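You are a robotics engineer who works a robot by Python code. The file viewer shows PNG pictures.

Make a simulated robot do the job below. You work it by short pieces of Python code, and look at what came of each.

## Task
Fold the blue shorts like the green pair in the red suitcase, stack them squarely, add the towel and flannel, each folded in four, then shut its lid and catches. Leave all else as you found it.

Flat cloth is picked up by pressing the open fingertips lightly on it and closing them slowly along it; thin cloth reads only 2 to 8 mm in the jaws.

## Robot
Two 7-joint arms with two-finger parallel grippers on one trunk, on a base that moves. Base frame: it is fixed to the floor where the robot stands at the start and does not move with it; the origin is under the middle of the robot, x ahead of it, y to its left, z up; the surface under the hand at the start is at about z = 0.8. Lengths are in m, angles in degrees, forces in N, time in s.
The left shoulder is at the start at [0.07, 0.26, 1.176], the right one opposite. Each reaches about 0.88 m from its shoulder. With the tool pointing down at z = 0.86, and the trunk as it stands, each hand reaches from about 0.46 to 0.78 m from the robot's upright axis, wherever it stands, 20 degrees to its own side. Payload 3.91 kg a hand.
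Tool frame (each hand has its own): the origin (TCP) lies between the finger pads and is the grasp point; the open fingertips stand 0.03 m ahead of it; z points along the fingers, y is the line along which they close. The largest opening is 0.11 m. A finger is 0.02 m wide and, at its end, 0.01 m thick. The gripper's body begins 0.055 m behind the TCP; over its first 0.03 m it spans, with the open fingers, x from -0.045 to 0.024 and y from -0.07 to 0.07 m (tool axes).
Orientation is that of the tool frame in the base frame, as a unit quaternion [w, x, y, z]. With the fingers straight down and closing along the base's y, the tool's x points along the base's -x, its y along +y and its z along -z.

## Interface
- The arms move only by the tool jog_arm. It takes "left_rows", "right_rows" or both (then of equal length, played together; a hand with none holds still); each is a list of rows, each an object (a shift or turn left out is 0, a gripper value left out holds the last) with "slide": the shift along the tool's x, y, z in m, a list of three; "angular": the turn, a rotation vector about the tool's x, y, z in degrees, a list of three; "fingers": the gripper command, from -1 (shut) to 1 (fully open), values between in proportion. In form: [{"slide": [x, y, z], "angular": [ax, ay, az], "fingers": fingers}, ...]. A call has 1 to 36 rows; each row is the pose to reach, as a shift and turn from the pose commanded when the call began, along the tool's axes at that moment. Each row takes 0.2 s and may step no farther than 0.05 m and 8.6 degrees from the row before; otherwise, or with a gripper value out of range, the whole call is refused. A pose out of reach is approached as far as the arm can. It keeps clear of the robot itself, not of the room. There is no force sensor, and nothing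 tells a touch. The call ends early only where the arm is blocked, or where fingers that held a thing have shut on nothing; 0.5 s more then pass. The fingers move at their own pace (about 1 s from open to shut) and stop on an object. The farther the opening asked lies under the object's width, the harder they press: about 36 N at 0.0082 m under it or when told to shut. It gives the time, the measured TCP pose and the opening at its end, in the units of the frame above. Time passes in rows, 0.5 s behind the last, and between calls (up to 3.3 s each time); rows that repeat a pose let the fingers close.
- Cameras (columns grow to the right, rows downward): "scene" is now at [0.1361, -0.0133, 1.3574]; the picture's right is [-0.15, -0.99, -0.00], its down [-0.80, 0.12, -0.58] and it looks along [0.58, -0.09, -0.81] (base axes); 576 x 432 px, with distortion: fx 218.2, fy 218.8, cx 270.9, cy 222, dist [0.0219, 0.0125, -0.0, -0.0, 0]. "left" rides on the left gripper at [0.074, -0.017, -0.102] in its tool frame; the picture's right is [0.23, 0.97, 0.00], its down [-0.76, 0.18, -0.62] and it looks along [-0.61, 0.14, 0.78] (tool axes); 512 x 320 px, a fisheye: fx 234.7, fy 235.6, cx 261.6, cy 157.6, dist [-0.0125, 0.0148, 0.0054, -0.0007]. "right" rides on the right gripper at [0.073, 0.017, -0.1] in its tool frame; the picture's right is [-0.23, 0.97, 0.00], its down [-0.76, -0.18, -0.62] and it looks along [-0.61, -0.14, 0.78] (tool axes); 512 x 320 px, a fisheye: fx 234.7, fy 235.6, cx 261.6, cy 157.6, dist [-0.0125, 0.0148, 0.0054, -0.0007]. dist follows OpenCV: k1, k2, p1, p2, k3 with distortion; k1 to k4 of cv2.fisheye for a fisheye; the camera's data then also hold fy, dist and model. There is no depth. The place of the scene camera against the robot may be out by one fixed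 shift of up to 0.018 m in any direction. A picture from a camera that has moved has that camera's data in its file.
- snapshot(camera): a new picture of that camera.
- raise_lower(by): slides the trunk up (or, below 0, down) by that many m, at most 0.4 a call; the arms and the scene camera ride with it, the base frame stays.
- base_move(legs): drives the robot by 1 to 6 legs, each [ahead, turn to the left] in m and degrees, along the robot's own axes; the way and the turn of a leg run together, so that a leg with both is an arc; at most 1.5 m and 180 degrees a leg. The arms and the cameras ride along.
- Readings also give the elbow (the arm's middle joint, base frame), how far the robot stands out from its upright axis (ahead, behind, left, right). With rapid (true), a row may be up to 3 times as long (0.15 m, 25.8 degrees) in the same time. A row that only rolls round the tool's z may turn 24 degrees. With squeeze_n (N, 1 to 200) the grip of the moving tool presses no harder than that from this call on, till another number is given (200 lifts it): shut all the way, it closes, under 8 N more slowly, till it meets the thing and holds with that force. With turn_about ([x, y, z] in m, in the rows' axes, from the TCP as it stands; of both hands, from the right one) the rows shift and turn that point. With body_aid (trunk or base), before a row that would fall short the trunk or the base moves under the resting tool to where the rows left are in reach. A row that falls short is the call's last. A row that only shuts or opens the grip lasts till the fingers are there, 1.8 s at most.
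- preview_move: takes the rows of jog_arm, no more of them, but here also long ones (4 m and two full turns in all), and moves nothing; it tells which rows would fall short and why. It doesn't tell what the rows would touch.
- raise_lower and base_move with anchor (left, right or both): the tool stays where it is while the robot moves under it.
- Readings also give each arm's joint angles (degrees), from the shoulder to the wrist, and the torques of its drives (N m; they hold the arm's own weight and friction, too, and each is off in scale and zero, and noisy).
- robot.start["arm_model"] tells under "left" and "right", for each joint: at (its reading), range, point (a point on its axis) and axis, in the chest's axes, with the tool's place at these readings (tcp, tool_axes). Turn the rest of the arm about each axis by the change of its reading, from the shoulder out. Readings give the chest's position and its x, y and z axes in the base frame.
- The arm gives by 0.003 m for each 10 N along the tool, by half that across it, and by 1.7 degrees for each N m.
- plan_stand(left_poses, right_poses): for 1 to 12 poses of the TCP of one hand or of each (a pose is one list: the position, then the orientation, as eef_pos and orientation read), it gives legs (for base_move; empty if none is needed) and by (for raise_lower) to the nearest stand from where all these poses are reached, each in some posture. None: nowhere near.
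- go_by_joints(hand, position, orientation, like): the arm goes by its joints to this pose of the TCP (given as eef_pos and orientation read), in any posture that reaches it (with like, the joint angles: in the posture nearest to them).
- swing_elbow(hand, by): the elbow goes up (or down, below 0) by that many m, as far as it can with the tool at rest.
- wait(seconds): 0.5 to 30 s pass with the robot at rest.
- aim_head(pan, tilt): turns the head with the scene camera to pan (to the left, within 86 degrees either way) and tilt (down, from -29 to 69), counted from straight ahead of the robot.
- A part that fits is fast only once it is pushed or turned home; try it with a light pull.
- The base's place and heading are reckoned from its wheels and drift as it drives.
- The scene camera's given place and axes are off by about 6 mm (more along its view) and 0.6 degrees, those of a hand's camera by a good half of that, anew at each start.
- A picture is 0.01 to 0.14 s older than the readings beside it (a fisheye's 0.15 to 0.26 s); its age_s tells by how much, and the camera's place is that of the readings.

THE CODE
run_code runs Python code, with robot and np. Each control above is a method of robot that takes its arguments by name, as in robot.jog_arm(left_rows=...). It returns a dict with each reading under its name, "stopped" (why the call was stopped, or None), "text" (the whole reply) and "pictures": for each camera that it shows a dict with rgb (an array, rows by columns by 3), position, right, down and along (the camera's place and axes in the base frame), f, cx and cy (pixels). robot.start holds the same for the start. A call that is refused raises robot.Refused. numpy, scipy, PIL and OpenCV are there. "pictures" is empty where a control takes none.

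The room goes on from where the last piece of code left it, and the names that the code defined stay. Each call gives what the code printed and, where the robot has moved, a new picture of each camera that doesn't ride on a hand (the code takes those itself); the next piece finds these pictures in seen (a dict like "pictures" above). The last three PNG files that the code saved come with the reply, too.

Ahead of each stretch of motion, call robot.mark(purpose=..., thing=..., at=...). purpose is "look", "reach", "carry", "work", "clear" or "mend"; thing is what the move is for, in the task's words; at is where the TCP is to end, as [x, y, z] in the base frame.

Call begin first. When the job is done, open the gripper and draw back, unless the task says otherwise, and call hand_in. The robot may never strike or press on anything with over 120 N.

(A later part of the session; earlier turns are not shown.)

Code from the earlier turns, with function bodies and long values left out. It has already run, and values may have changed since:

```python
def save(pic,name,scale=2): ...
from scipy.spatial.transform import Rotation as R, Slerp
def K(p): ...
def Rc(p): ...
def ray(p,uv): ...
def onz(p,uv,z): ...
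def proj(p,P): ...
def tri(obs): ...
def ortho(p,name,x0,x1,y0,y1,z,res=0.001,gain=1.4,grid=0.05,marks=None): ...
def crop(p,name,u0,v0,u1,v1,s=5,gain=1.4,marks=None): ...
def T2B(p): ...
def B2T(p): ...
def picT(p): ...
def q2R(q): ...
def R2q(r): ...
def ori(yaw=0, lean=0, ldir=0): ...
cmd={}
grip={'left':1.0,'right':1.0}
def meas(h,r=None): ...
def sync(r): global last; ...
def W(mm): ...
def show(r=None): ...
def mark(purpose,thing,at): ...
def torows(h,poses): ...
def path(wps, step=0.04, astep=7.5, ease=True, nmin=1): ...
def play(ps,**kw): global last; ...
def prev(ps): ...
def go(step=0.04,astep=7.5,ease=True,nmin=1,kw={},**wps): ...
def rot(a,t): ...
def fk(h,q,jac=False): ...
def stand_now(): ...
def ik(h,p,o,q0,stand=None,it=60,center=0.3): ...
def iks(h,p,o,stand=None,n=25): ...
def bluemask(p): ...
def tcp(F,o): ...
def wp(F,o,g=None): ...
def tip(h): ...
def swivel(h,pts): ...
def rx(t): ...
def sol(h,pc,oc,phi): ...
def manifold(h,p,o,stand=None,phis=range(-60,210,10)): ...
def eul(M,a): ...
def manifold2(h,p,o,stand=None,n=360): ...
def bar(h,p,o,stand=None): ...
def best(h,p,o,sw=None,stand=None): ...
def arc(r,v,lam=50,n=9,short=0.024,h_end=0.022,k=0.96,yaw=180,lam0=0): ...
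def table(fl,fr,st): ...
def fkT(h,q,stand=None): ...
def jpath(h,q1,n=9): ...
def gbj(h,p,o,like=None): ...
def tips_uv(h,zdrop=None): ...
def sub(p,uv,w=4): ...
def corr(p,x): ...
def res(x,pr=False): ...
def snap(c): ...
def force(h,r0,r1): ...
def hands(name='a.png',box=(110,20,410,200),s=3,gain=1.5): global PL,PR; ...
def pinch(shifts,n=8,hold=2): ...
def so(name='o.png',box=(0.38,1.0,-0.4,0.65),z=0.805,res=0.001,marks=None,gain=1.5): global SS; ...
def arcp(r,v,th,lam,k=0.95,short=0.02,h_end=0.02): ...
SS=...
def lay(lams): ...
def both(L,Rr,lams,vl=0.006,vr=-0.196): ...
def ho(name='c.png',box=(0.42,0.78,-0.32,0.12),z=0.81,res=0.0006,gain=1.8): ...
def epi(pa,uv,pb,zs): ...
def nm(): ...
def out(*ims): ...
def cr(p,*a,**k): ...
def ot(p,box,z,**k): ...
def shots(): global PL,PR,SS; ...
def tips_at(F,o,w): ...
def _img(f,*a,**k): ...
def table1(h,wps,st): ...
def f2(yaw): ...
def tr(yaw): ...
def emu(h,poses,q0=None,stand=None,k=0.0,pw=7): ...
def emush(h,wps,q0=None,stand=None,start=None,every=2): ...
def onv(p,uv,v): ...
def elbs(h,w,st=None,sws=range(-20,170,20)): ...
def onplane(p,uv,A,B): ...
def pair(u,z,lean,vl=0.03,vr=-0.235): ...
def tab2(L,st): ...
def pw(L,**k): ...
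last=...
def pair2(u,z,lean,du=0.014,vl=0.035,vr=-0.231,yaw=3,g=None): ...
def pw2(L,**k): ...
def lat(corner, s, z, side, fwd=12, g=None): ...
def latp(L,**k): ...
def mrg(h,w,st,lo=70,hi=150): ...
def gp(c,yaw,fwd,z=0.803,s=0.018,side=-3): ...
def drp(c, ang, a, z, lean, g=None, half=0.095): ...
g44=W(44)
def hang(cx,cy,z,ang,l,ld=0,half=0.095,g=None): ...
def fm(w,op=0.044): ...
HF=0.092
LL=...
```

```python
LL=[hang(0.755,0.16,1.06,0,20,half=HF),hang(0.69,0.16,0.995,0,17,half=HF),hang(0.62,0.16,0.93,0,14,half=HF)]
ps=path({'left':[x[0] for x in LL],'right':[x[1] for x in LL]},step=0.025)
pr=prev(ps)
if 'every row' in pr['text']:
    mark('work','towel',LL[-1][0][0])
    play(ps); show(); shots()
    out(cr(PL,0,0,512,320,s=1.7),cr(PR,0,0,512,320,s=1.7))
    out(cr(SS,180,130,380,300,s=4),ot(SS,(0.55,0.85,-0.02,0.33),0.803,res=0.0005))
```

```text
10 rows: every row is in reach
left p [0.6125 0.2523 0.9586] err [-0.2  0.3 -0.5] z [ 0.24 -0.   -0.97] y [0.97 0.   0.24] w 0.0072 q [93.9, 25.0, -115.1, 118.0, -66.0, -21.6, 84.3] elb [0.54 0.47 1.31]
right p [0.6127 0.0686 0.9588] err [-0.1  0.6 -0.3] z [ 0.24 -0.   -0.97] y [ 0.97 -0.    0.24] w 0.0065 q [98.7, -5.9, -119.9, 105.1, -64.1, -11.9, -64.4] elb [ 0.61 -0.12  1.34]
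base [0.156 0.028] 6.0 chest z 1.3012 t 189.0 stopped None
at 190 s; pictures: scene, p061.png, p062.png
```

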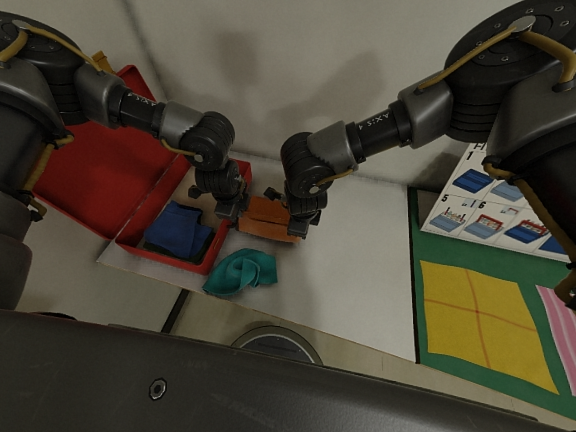

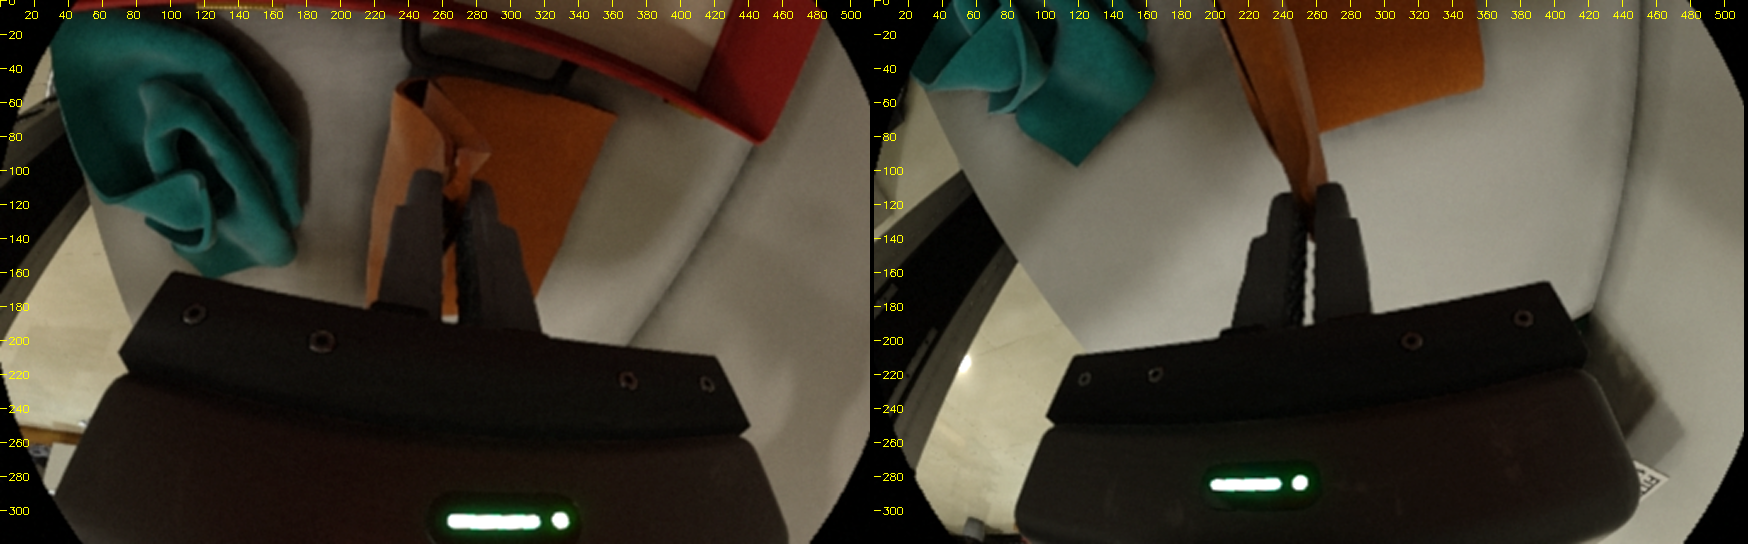

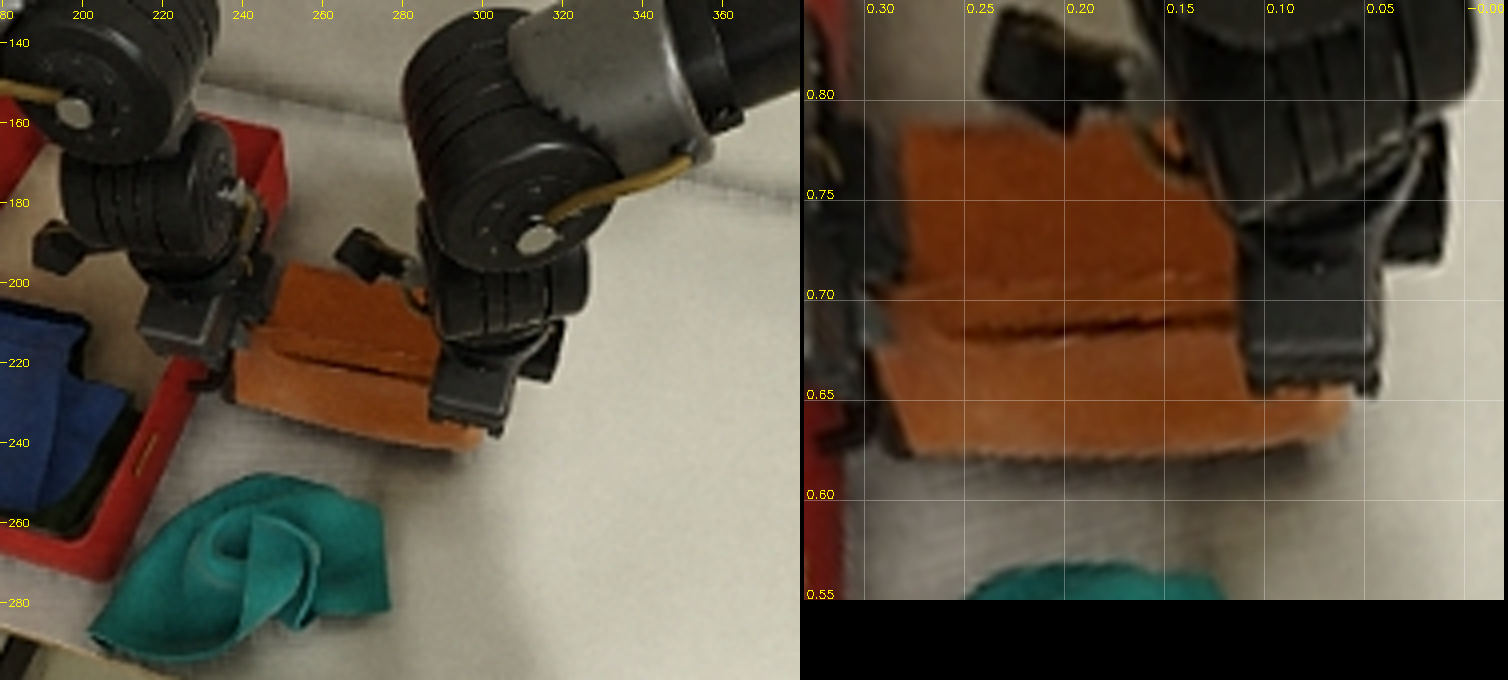

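```python
print(onz(PL,[(362,67),(318,172),(262,45)],0.806)); print(onz(PR,[(358,52),(354,2),(265,77)],0.806))
out(ot(PL,(0.58,0.82,0.1,0.33),0.806,res=0.0004),ot(PR,(0.58,0.82,0.0,0.2),0.806,res=0.0004))
```

```text
[[0.78566862 0.27613517 0.806     ]
 [0.79345583 0.08639693 0.806     ]
 [0.64627435 0.27300015 0.806     ]]
[[0.78552492 0.05840987 0.806     ]
 [0.78731906 0.12554567 0.806     ]
 [0.65479151 0.05570605 0.806     ]]
at 190 s; pictures: p063.png
```

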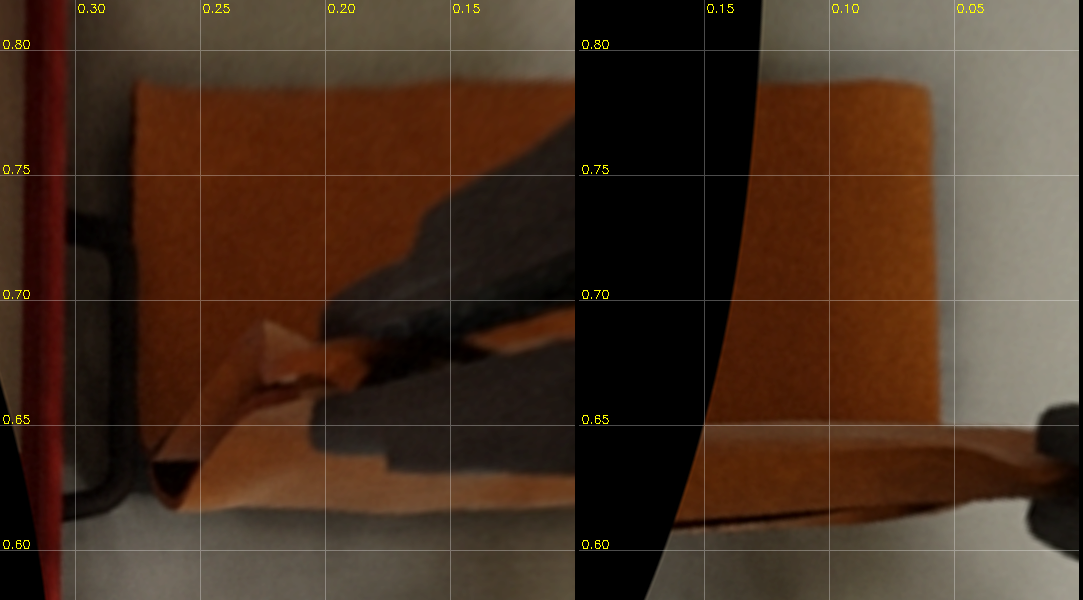

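```python
LL=[hang(0.69,0.164,0.88,0,11,half=HF),hang(0.757,0.167,0.825,0,8,half=HF)]
ps=path({'left':[x[0] for x in LL],'right':[x[1] for x in LL]},step=0.025)
pr=prev(ps)
if 'every row' in pr['text']:
    mark('work','towel',LL[-1][0][0])
    play(ps); show(); shots()
    out(cr(PL,0,0,512,320,s=1.7),cr(PR,0,0,512,320,s=1.7))
    out(cr(SS,180,130,380,300,s=4),ot(SS,(0.55,0.85,-0.02,0.33),0.81,res=0.0005))
```

```text
8 rows: every row is in reach
left p [0.7521 0.2592 0.855 ] err [-0.7  0.2  0.3] z [ 0.15 -0.   -0.99] y [0.99 0.   0.15] w 0.0072 q [82.1, 12.9, -118.4, 66.8, -53.7, -2.2, 51.3] elb [0.56 0.39 1.24]
right p [0.7528 0.0758 0.8547] err [ 0.   0.8 -0. ] z [ 0.14 -0.   -0.99] y [0.99 0.   0.14] w 0.0061 q [82.9, -10.1, -127.9, 54.3, -53.8, 6.4, -102.6] elb [ 0.6  -0.09  1.24]
base [0.156 0.028] 6.0 chest z 1.3025 t 191.7 stopped None
at 192 s; pictures: scene, p064.png, p065.png
```

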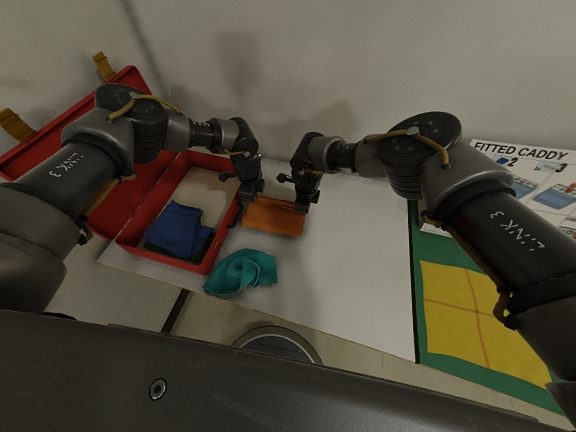

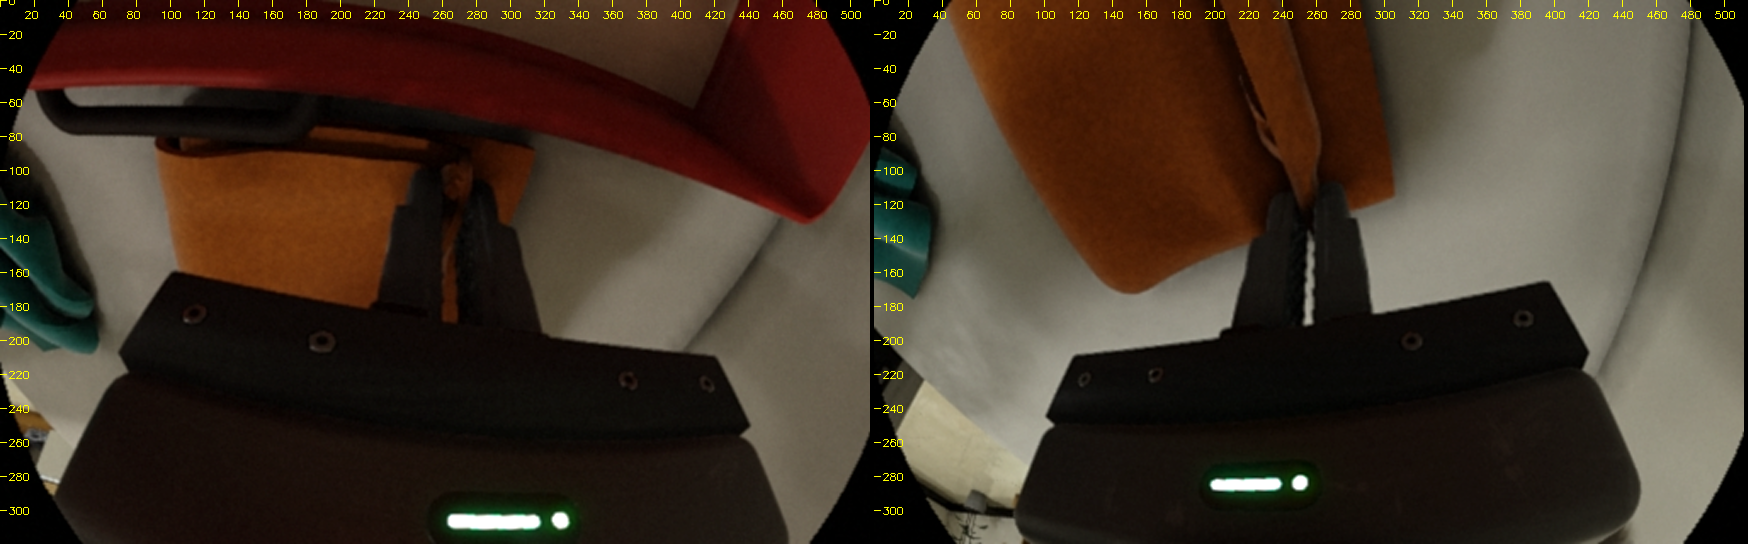

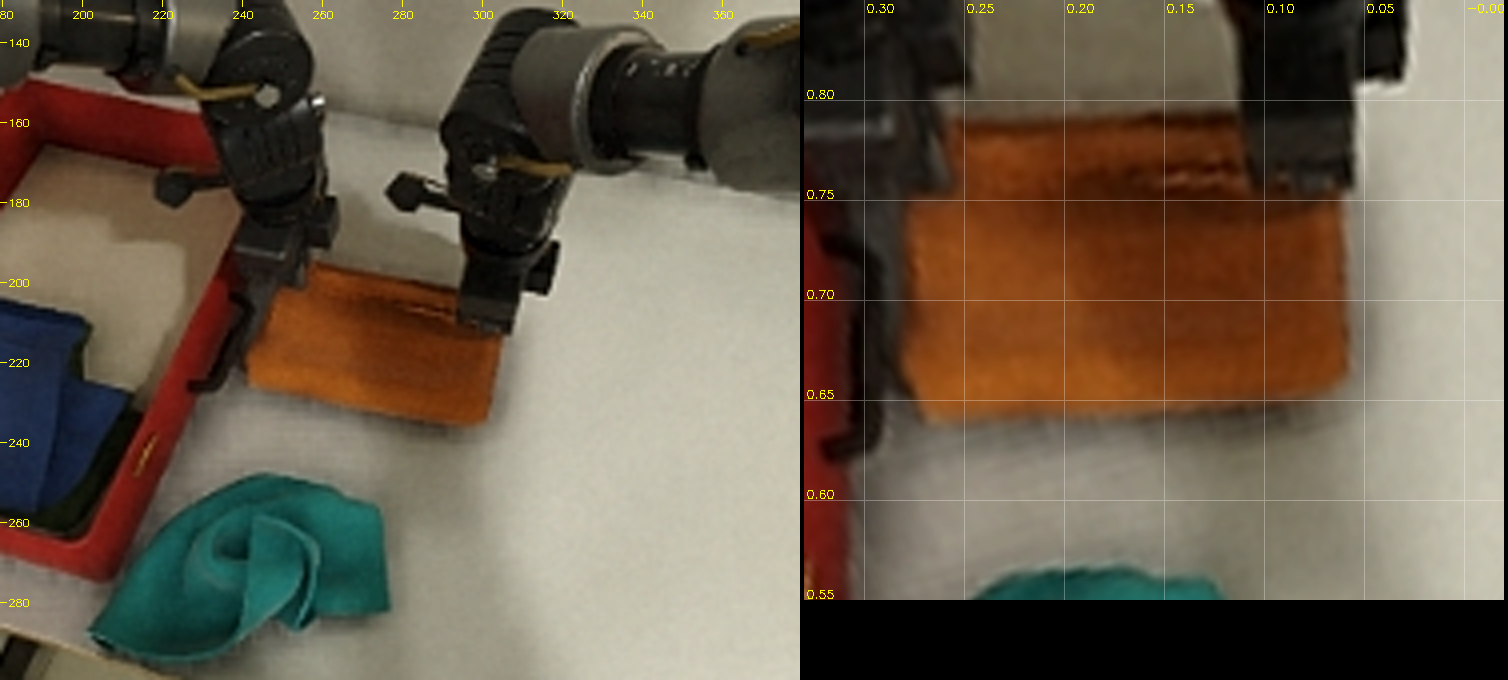

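```python
g34=W(34)
LL=[hang(0.762,0.167,0.823,0,8,half=HF,g=W(16)),hang(0.777,0.167,0.822,0,9,half=HF,g=g34),hang(0.805,0.167,0.822,0,11,half=HF,g=g34),hang(0.805,0.165,0.85,0,11,half=HF),hang(0.78,0.155,0.89,0,10,half=HF)]
ps1=path({'left':[x[0] for x in LL[:3]],'right':[x[1] for x in LL[:3]]},step=0.008,ease=False)
pr=prev(path({'left':[x[0] for x in LL],'right':[x[1] for x in LL]},step=0.02))
if 'every row' in pr['text']:
    mark('clear','towel',LL[-1][0][0])
    c0=dict(cmd); g0=dict(grip)
    for h in ps1: cmd[h]=ps1[h][-1][:2]; grip[h]=ps1[h][-1][2]
    ps2=path({'left':[x[0] for x in LL[3:]],'right':[x[1] for x in LL[3:]]},step=0.025)
    cmd.update(c0); grip.update(g0)
    play({h:ps1[h]+ps2[h] for h in ps1}); show(); shots()
    out(cr(PL,0,0,512,320,s=1.7),cr(PR,0,0,512,320,s=1.7))
    out(cr(SS,180,130,380,300,s=4),ot(SS,(0.55,0.85,-0.02,0.33),0.812,res=0.0005))
```

```text
8 rows: every row is in reach
left p [0.7756 0.2476 0.9195] err [ 0.8  0.6 -0. ] z [ 0.17  0.   -0.98] y [ 0.98 -0.    0.17] w 0.0334 q [87.9, 12.2, -115.1, 68.2, -59.3, -0.8, 52.4] elb [0.57 0.39 1.28]
right p [0.7753 0.0632 0.9192] err [ 0.5  0.2 -0.3] z [ 0.18 -0.   -0.98] y [0.98 0.   0.18] w 0.0338 q [87.9, -5.0, -118.1, 59.6, -61.7, 2.1, -106.0] elb [ 0.62 -0.12  1.27]
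base [0.156 0.028] 6.0 chest z 1.3026 t 194.5 stopped None
at 195 s; pictures: scene, p066.png, p067.png
```

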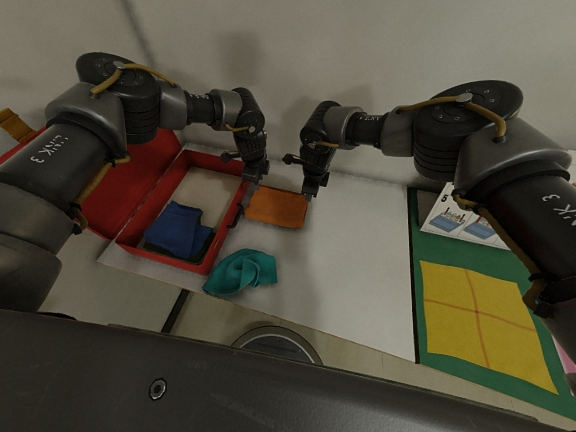

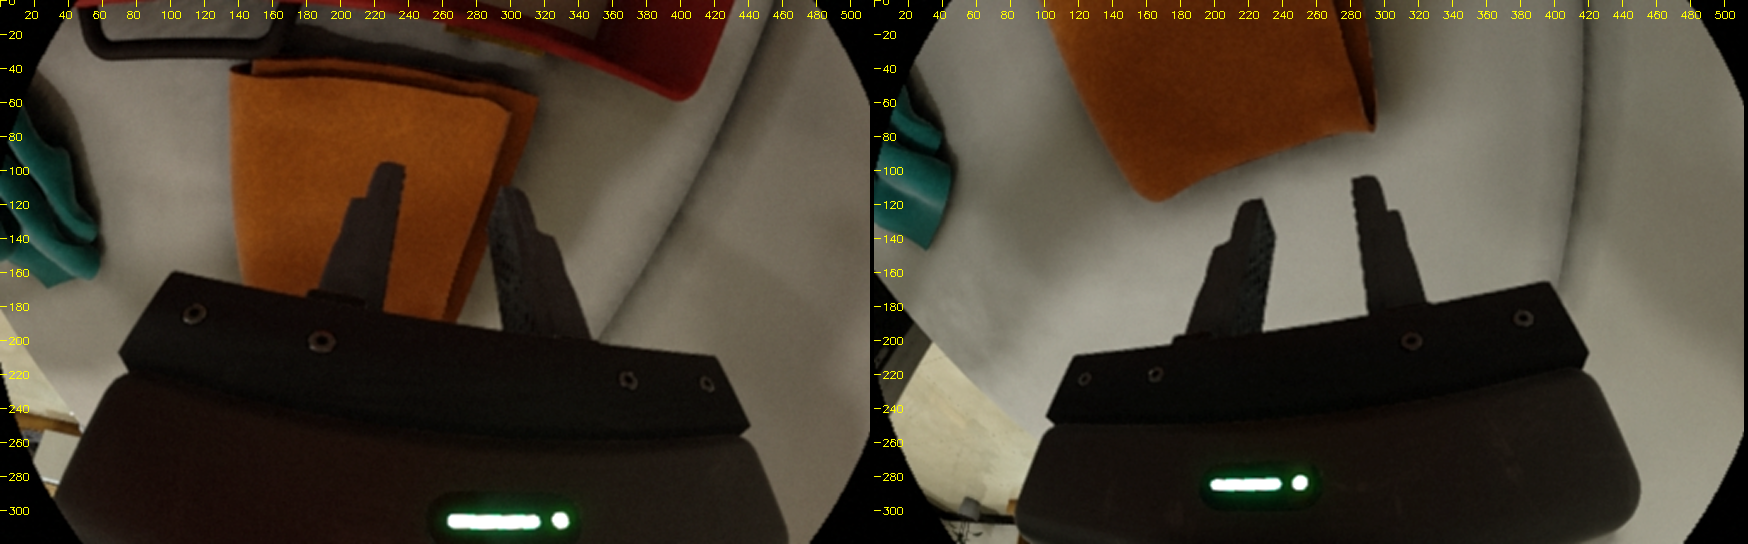

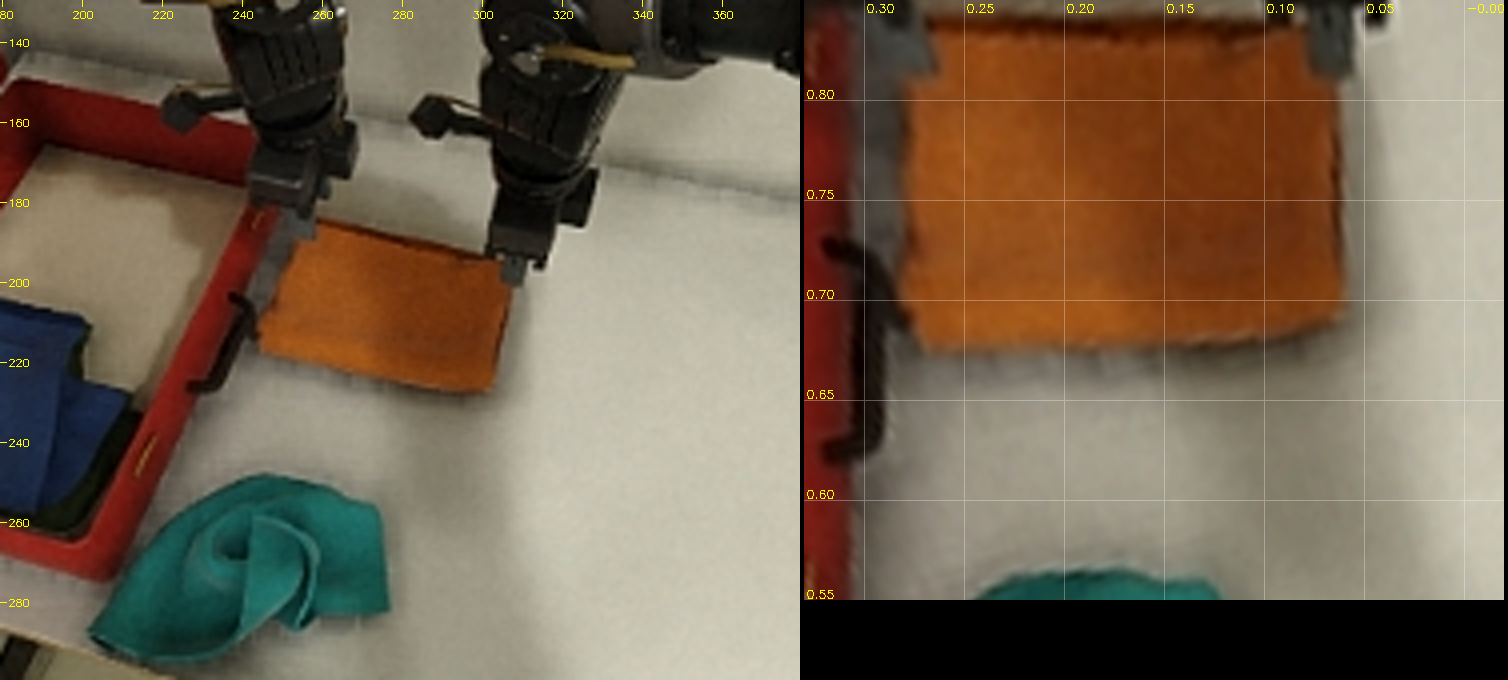

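```python
print('L bottom',onz(PL,[(316,57),(148,36)],0.803).round(3),'top',onz(PL,[(298,63),(136,40)],0.815).round(3))
print('R',onz(PR,[(294,76),(165,118),(230,90)],0.808).round(3))
print('tri',tri([(PR,(165,117)),(SS,(303,227))]),tri([(PL,(136,42)),(SS,(244,215))]))
out(ot(PL,(0.64,0.88,0.08,0.32),0.812,res=0.0004),ot(PR,(0.64,0.88,0.0,0.2),0.812,res=0.0004))
out(cr(PL,120,20,340,130,s=4),cr(PR,100,0,320,130,s=4))
```

```text
L bottom [[0.845 0.277 0.803]
 [0.687 0.273 0.803]] top [[0.824 0.269 0.815]
 [0.68  0.272 0.815]]
R [[0.83  0.058 0.808]
 [0.692 0.056 0.808]
 [0.765 0.062 0.808]]
tri (array([0.69383084, 0.05810632, 0.81157315]), [0.0002, 0.0002]) (array([0.68076214, 0.27243655, 0.81955395]), [0.0011, 0.0011])
at 195 s; pictures: p068.png, p069.png
```

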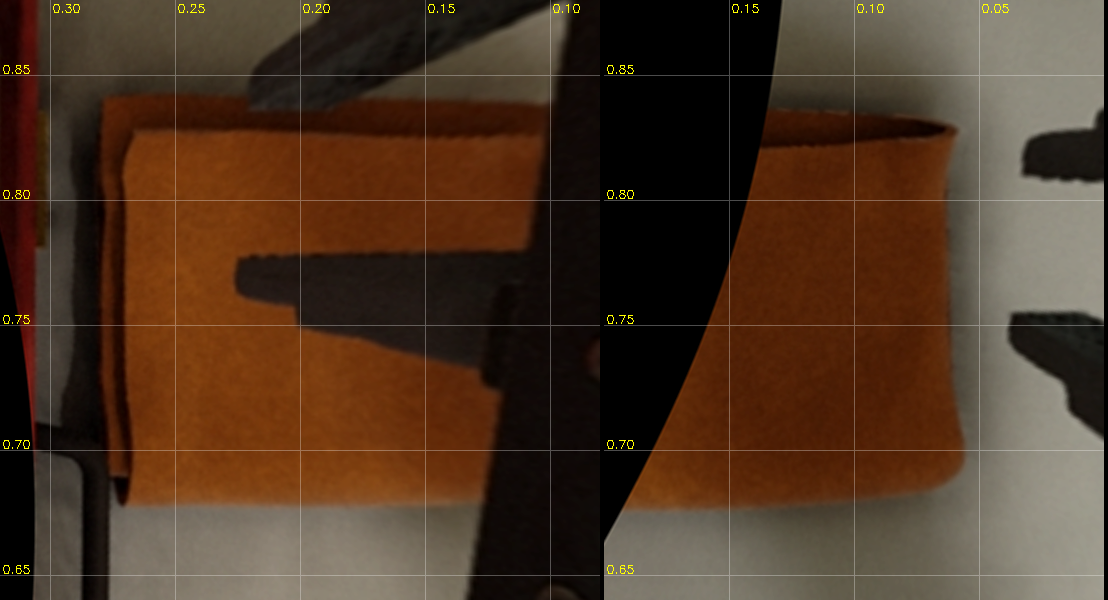

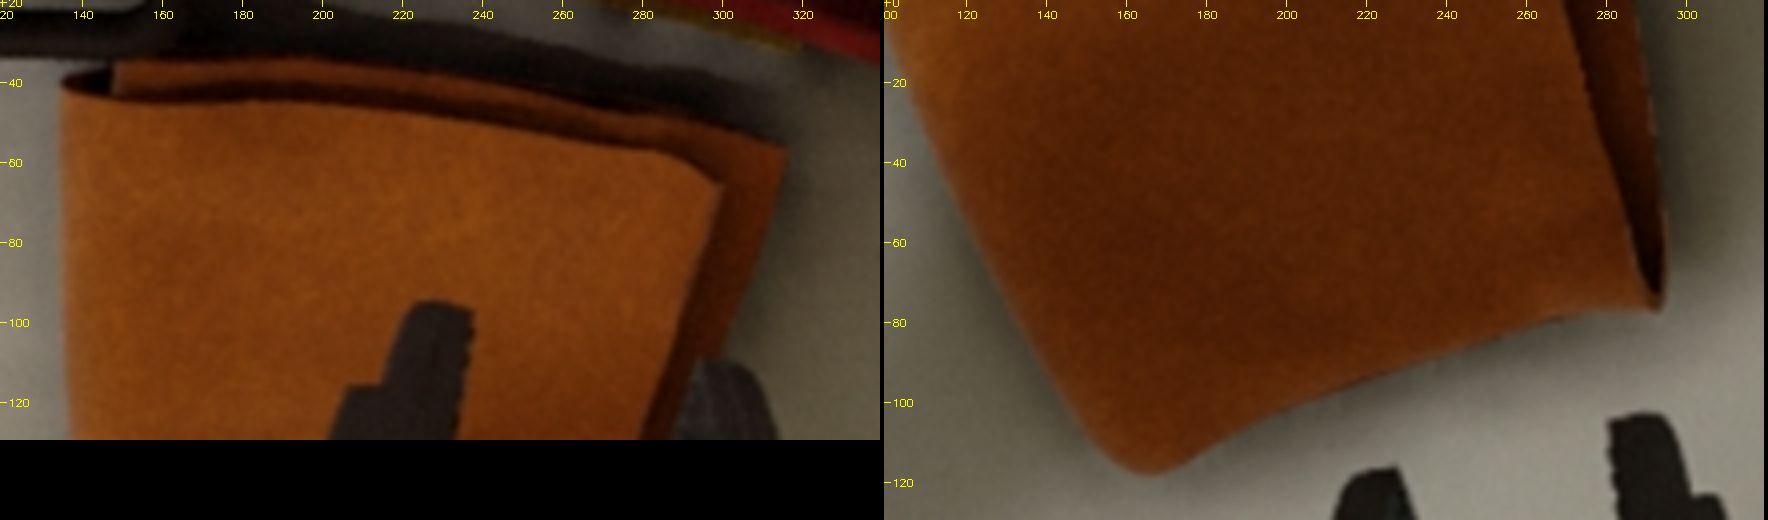

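```python
def tw(u,v,z,side,fw,yaw=180,g=None): return wp((u,v,z),R.from_euler('x',side,degrees=True)*ori(yaw,fw,0),g)
st=stand_now(); print(st)
for side in (6,10,14):
  for fw in (10,18,26):
    w=tw(0.757,0.078,0.806,side,fw); print('grasp',side,fw,bar('left',w[0],w[1],st))
for side in (15,30,45,60):
  for fw in (15,25):
    print('side',side,'fw',fw)
    elbs('left',tw(0.768,0.55,1.03,side,fw),st,sws=range(-20,190,20))
    elbs('left',tw(0.768,0.378,0.83,side,fw),st,sws=range(-20,190,20))
```

```text
(np.float64(0.15633802931537433), np.float64(0.03016074584265385), np.float64(1.3026), np.float64(6.0))
grasp 6 10 ........333333222211100....
grasp 6 18 ........145555544433210....
grasp 6 26 .......010666666554432.....
grasp 10 10 .........332221100.........
grasp 10 18 ........00444443332210.....
grasp 10 26 ........01566555443321.....
grasp 14 10 .........2221..............
grasp 14 18 .........044332221100......
grasp 14 26 .........1055544332210.....
side 15 fw 15
[0.76 0.54 1.06]  -20:(0.49 0.39 1.08)m0 0:(0.46 0.43 1.06)m4 20:(0.46 0.45 1.07)m3 80:(0.47 0.56 1.31)m3 100:(0.48 0.55 1.37)m16 120:(0.48 0.54 1.39)m17
[0.76 0.37 0.86]  -20:(0.47 0.23 1.04)m6 0:(0.45 0.27 1.02)m7 20:(0.43 0.39 1.02)m27 40:(0.47 0.42 1.07)m7 60:(0.50 0.45 1.12)m7 80:(0.52 0.45 1.17)m12 100:(0.53 0.45 1.21)m20 120:(0.55 0.43 1.24)m26 140:(0.56 0.40 1.27)m6
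side 15 fw 25
[0.76 0.54 1.06]  -20:(0.45 0.40 1.04)m2 0:(0.44 0.42 1.04)m10 20:(0.44 0.45 1.05)m8 40:(0.45 0.49 1.10)m1 80:(0.44 0.59 1.31)m13 100:(0.44 0.58 1.36)m24 120:(0.45 0.57 1.39)m12 140:(0.47 0.52 1.44)m0
[0.76 0.37 0.86]  -20:(0.42 0.23 1.00)m8 0:(0.40 0.28 0.98)m18 20:(0.39 0.41 0.99)m31 40:(0.41 0.44 1.02)m29 60:(0.45 0.47 1.08)m19 80:(0.49 0.49 1.15)m22 100:(0.51 0.48 1.20)m28 120:(0.53 0.47 1.23)m27 140:(0.55 0.43 1.27)m8
side 30 fw 15
[0.76 0.54 1.06]  0:(0.46 0.43 1.06)m5 20:(0.44 0.47 1.07)m5 40:(0.44 0.49 1.08)m5 60:(0.46 0.50 1.12)m0 100:(0.50 0.53 1.34)m4 120:(0.51 0.50 1.38)m15 140:(0.51 0.48 1.41)m0
[0.76 0.36 0.86]  -20:(0.46 0.20 1.04)m3 0:(0.45 0.22 1.03)m6 20:(0.45 0.28 1.02)m4 40:(0.46 0.40 1.05)m25 60:(0.50 0.40 1.09)m5 80:(0.53 0.40 1.15)m4 100:(0.55 0.39 1.19)m9 120:(0.56 0.37 1.22)m15 140:(0.57 0.35 1.24)m10
side 30 fw 25
[0.76 0.54 1.05]  -20:(0.46 0.41 1.05)m7 0:(0.44 0.42 1.04)m11 20:(0.41 0.48 1.04)m14 40:(0.42 0.49 1.06)m13 60:(0.44 0.51 1.11)m2 80:(0.46 0.57 1.29)m1 100:(0.47 0.56 1.35)m13 120:(0.48 0.54 1.38)m18
[0.76 0.36 0.85]  -20:(0.41 0.20 1.00)m4 0:(0.41 0.25 0.99)m13 20:(0.41 0.30 0.99)m13 40:(0.41 0.36 0.99)m23 60:(0.45 0.44 1.06)m29 80:(0.49 0.44 1.11)m13 100:(0.53 0.43 1.18)m16 120:(0.56 0.40 1.22)m21 140:(0.56 0.38 1.24)m11
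side 45 fw 15
[0.76 0.53 1.05]  20:(0.44 0.47 1.07)m6 40:(0.44 0.49 1.08)m5 60:(0.44 0.52 1.11)m6 80:(0.46 0.52 1.15)m2 120:(0.53 0.47 1.35)m3 140:(0.54 0.45 1.38)m5
[0.76 0.36 0.85]  -20:(0.46 0.19 1.05)m1 0:(0.46 0.21 1.04)m5 20:(0.46 0.23 1.03)m3 40:(0.46 0.28 1.03)m3 60:(0.49 0.37 1.07)m21 80:(0.53 0.35 1.12)m4 100:(0.55 0.32 1.16)m2 120:(0.56 0.30 1.18)m6 140:(0.56 0.29 1.19)m9
side 45 fw 25
[0.76 0.53 1.05]  -20:(0.50 0.24 1.07)m6 20:(0.42 0.49 1.06)m14 40:(0.40 0.51 1.06)m8 60:(0.41 0.53 1.10)m14 80:(0.44 0.53 1.14)m7 120:(0.51 0.50 1.36)m9 140:(0.52 0.47 1.39)m2
[0.76 0.36 0.85]  -20:(0.41 0.18 1.01)m1 0:(0.41 0.23 0.99)m10 20:(0.41 0.25 0.99)m8 40:(0.42 0.29 1.00)m5 60:(0.47 0.42 1.07)m25 80:(0.44 0.43 1.04)m11 100:(0.54 0.37 1.15)m5 120:(0.56 0.34 1.19)m9 140:(0.56 0.32 1.20)m12
side 60 fw 15
[0.76 0.52 1.04]  -20:(0.49 0.23 1.07)m7 40:(0.45 0.49 1.10)m4 60:(0.44 0.52 1.12)m6 80:(0.47 0.53 1.16)m3 100:(0.48 0.52 1.18)m0 140:(0.56 0.40 1.34)m1
[0.76 0.35 0.84]  -20:(0.50 0.19 1.10)m0 60:(0.47 0.26 1.04)m13 80:(0.52 0.31 1.10)m20 100:(0.53 0.26 1.12)m10
side 60 fw 25
[0.76 0.53 1.04]  -20:(0.46 0.24 1.03)m9 0:(0.46 0.28 1.02)m5 40:(0.43 0.52 1.10)m10 60:(0.42 0.55 1.12)m13 80:(0.44 0.55 1.16)m0 100:(0.46 0.54 1.18)m9 140:(0.55 0.43 1.35)m2
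[0.76 0.35 0.84]  -20:(0.42 0.18 1.02)m0 0:(0.42 0.21 1.01)m7 20:(0.42 0.22 1.01)m6 40:(0.43 0.25 1.01)m3 60:(0.45 0.29 1.01)m3 80:(0.50 0.36 1.08)m21 100:(0.53 0.32 1.11)m5 120:(0.54 0.28 1.14)m2 140:(0.54 0.25 1.15)m5
at 195 s; pictures: none, as the robot has not moved
```

```python
g50=W(50)
aL=[tw(0.775,0.21,0.895,2,13,yaw=245,g=g50),tw(0.762,0.12,0.88,9,19,yaw=200),tw(0.757,0.080,0.845,13,22)]
aR=[wp((0.70,-0.04,0.92),ori(272,8,0),g44),wp((0.57,-0.07,0.94),ori(280,4,0)),wp((0.51,-0.04,0.95),ori(285,2,0))]
ps=path({'left':aL,'right':aR}); pr=prev(ps)
qL=emush('left',aL+[tw(0.757,0.080,0.81,13,22)],every=4); emush('right',aR,every=4)
CL=[tw(0.757,0.11,0.86,15,22),tw(0.76,0.17,1.0,20,20),tw(0.765,0.27,1.10,25,18),tw(0.768,0.44,1.11,32,17),tw(0.768,0.535,1.06,35,17),tw(0.768,0.535,1.0,35,17),tw(0.768,0.378,0.83,25,20)]
emush('left',CL,q0=qL,start=tw(0.757,0.098,0.81,13,22),every=2)
prev(path({'left':aL+[tw(0.757,0.080,0.81,13,22)]+CL,'right':aR+[aR[-1]]*(len(CL)+1)}))
```

```text
14 rows: every row is in reach
[0.77 0.24 0.92] [  88.   12. -116.   69.  -59.   -1.   50.] elb [0.57 0.38 1.28] w5 [0.73 0.24 1.18] err 0.000
[0.77 0.2  0.92] [  91.    5. -120.   73.  -58.   -4.   31.] elb [0.58 0.34 1.29] w5 [0.71 0.18 1.18] err 0.000
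[0.76 0.14 0.91] [  91.   -5. -126.   71.  -59.   -7.   13.] elb [0.58 0.27 1.29] w5 [0.69 0.11 1.17] err 0.000
[0.75 0.08 0.88] [  86.  -18. -132.   61.  -59.   -8.   -9.] elb [0.56 0.19 1.26] w5 [0.66 0.02 1.13] err 0.000
[0.75 0.07 0.84] [  79.  -21. -135.   52.  -57.  -10.  -16.] elb [0.55 0.18 1.22] w5 [0.66 0.02 1.08] err 0.000
[0.77 0.04 0.92] [  89.   -1. -117.   67.  -62.   -0. -104.] elb [ 0.63 -0.15  1.28] w5 [0.72 0.04 1.19] err 0.000
[ 0.67 -0.05  0.96] [  94.   17. -114.  105.  -67.   -9.  -91.] elb [ 0.63 -0.27  1.31] w5 [ 0.65 -0.05  1.22] err 0.000
[ 0.52 -0.05  0.98] [  96.   12. -113.  132.  -71.  -12.  -70.] elb [ 0.63 -0.23  1.33] w5 [ 0.53 -0.04  1.24] err 0.000
[ 0.51 -0.04  0.98] [  96.    9. -113.  133.  -71.  -12.  -67.] elb [ 0.63 -0.21  1.33] w5 [ 0.51 -0.03  1.25] err 0.000
[0.75 0.1  0.86] [  83.  -17. -132.   60.  -59.  -12.  -15.] elb [0.56 0.2  1.24] w5 [0.66 0.04 1.1 ] err 0.000
[0.75 0.12 0.93] [  92.  -13. -126.   70.  -68.  -11.  -13.] elb [0.57 0.23 1.3 ] w5 [0.66 0.05 1.18] err 0.000
[0.75 0.15 1.01] [ 100.   -8. -122.   78.  -74.   -7.  -13.] elb [0.57 0.26 1.35] w5 [0.66 0.07 1.25] err 0.000
[0.75 0.19 1.08] [ 108.   -3. -121.   83.  -78.   -2.  -16.] elb [0.56 0.29 1.41] w5 [0.67 0.1  1.31] err 0.000
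[0.76 0.25 1.12] [ 114.    3. -122.   86.  -79.    2.  -21.] elb [0.55 0.33 1.44] w5 [0.67 0.15 1.35] err 0.000
[0.76 0.33 1.13] [ 116.   10. -127.   89.  -78.   -0.  -27.] elb [0.54 0.37 1.45] w5 [0.68 0.21 1.36] err 0.000
[0.76 0.41 1.13] [ 117.   17. -132.   89.  -76.   -4.  -34.] elb [0.53 0.42 1.45] w5 [0.68 0.28 1.35] err 0.000
[0.76 0.49 1.11] [ 116.   24. -136.   87.  -72.   -9.  -43.] elb [0.51 0.47 1.44] w5 [0.69 0.36 1.33] err 0.000
[0.76 0.52 1.05] [ 108.   26. -137.   84.  -68.  -15.  -45.] elb [0.52 0.48 1.39] w5 [0.7  0.38 1.27] err 0.000
[0.76 0.51 0.98] [  99.   26. -135.   80.  -63.  -20.  -45.] elb [0.53 0.48 1.34] w5 [0.7  0.39 1.2 ] err 0.000
[0.76 0.46 0.92] [  92.   23. -132.   77.  -60.  -23.  -42.] elb [0.54 0.46 1.29] w5 [0.7  0.36 1.15] err 0.000
[0.76 0.39 0.87] [  84.   16. -128.   73.  -59.  -26.  -38.] elb [0.55 0.42 1.25] w5 [0.69 0.3  1.1 ] err 0.000
[0.76 0.37 0.86] [  83.   14. -127.   72.  -60.  -26.  -37.] elb [0.56 0.4  1.24] w5 [0.69 0.28 1.09] err 0.000
38 rows: every row is in reach
at 195 s; pictures: scene
```

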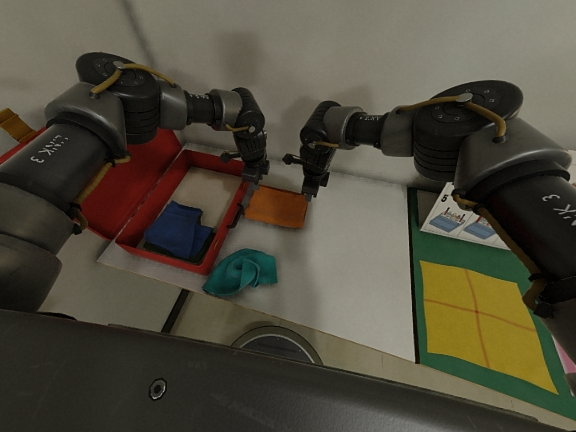

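```python
mark('reach','towel',aL[-1][0])
go(left=aL,right=aR); show(); shots()
wg=tw(0.757,0.080,0.81,13,22)
out(cr(PL,0,0,512,320,s=1.7,marks=fm(wg,0.05)),cr(PR,0,0,512,320,s=1.7))
out(ot(PL,(0.66,0.88,0.0,0.30),0.808,res=0.0004,marks=fm(wg,0.05)),cr(PL,60,20,400,200,s=3))
```

```text
left p [0.7464 0.074  0.872 ] err [ 0.6  0.2 -0.1] z [ 0.37  0.21 -0.9 ] y [-0.   -0.98 -0.22] w 0.0498 q [80.8, -16.0, -121.3, 56.8, -65.4, -17.3, -20.9] elb [0.56 0.2  1.23]
right p [ 0.5086 -0.0394  0.9802] err [-0.4  0.6  0.2] z [ 0.04  0.   -1.  ] y [0.96 0.26 0.04] w 0.0441 q [97.9, 8.2, -114.8, 133.7, -68.6, -11.9, -67.2] elb [ 0.63 -0.21  1.34]
base [0.156 0.028] 6.0 chest z 1.3013 t 197.9 stopped None
at 198 s; pictures: scene, p070.png, p071.png
```

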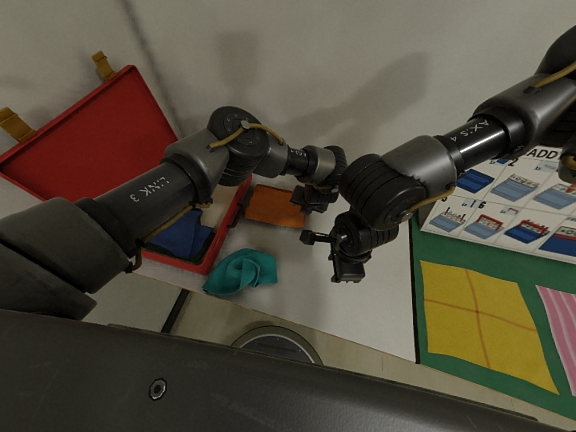

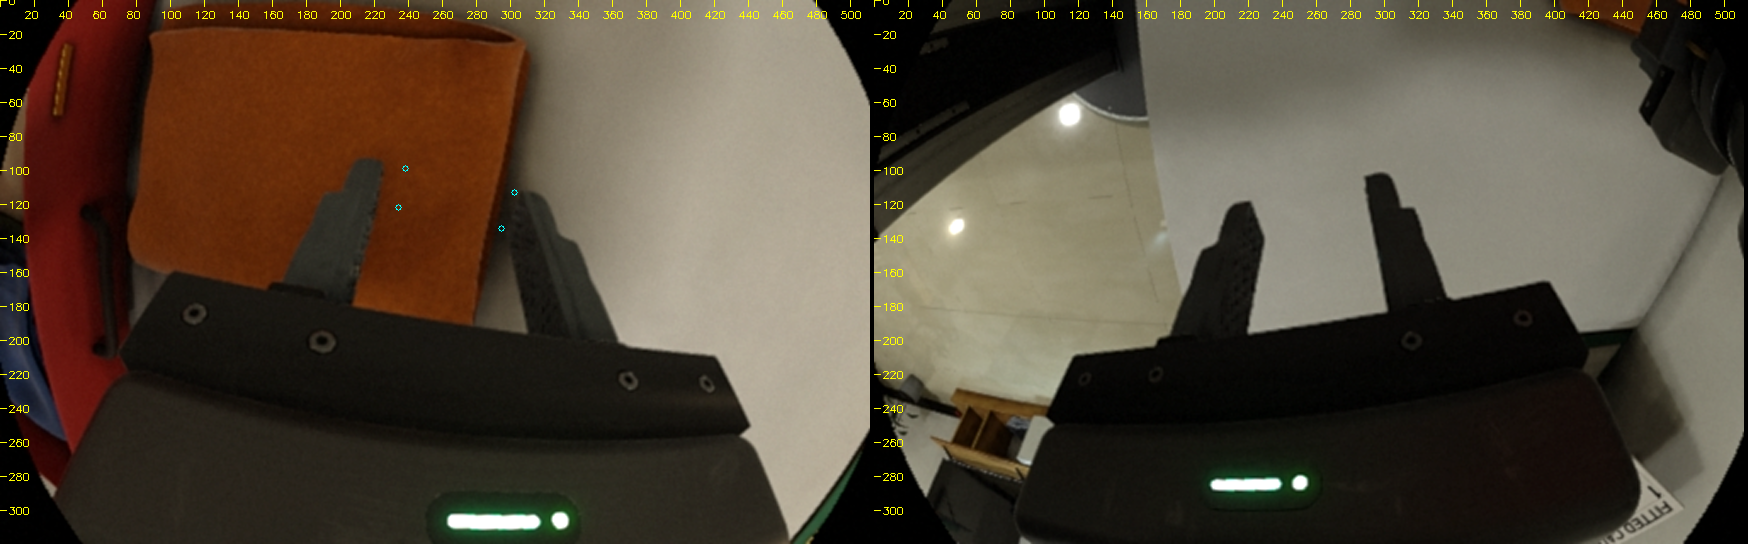

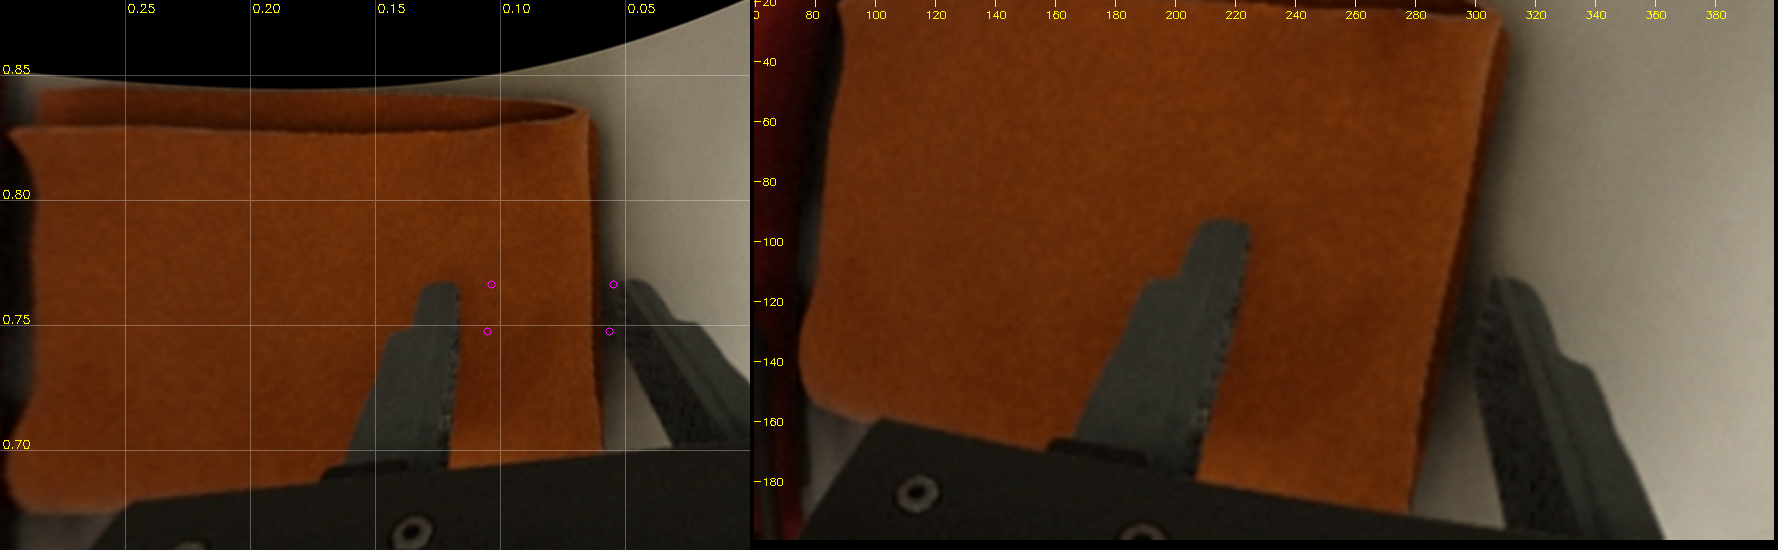

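```python
wg=tw(0.760,0.080,0.8102,13,22)
mark('reach','towel',wg[0])
r0=last
go(left=[tw(0.759,0.080,0.824,13,22),wg],step=0.015); show(); print(force('left',r0,last))
mark('work','towel',wg[0]+[0,0.016,-0.002])
pinch({'left':(0,0.016,-0.002)}); show(); print(force('left',r0,last)); P0=snap('left')
w=tw(0.760,0.112,0.875,15,22)
mark('carry','towel',w[0])
go(left=[w],step=0.025); show(); shots()
out(cr(P0,100,20,400,200,s=3),cr(PL,100,20,400,200,s=3))
out(cr(SS,220,160,340,250,s=6),cr(PR,330,0,512,120,s=4,gain=1.6))
```

```text
left p [0.7485 0.074  0.8383] err [-0.3  0.3  1. ] z [ 0.37  0.21 -0.9 ] y [ 0.   -0.98 -0.22] w 0.0498 q [73.9, -16.1, -116.8, 48.3, -63.9, -22.8, -29.7] elb [0.55 0.2  1.19]
right p [ 0.5087 -0.0397  0.9802] err [-0.2  0.3  0.2] z [ 0.04  0.   -1.  ] y [0.97 0.26 0.04] w 0.0441 q [97.7, 8.3, -114.9, 133.5, -68.5, -12.1, -67.4] elb [ 0.63 -0.21  1.34]
base [0.156 0.028] 6.0 chest z 1.3024 t 199.1 stopped None
[-0.4  1.8  4.2]
left p [0.7493 0.0873 0.8406] err [ 0.5 -2.4  5.3] z [ 0.38  0.21 -0.9 ] y [ 0.   -0.97 -0.23] w 0.0099 q [74.6, -13.8, -116.6, 51.7, -63.9, -24.0, -28.9] elb [0.55 0.22 1.19]
right p [ 0.5078 -0.0402  0.9802] err [-1.1 -0.2  0.2] z [ 0.04  0.   -1.  ] y [0.97 0.26 0.04] w 0.0441 q [97.6, 8.3, -114.9, 133.5, -68.5, -12.1, -67.4] elb [ 0.63 -0.21  1.34]
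base [0.156 0.028] 6.0 chest z 1.3023 t 201.3 stopped None
[ 2.6 -2.2 11.6]
left p [0.7491 0.1051 0.9015] err [ 0.4  0.3 -0.4] z [ 0.37  0.24 -0.9 ] y [-0.   -0.97 -0.26] w 0.0091 q [81.4, -10.2, -112.3, 62.2, -73.1, -23.8, -23.5] elb [0.57 0.24 1.24]
right p [ 0.5094 -0.0395  0.9801] err [0.4 0.5 0.1] z [ 0.04  0.   -1.  ] y [0.97 0.26 0.04] w 0.0441 q [97.7, 8.4, -114.8, 133.5, -68.5, -12.0, -67.4] elb [ 0.63 -0.21  1.34]
base [0.156 0.028] 6.0 chest z 1.3023 t 202.5 stopped None
at 202 s; pictures: scene, p072.png, p073.png
```

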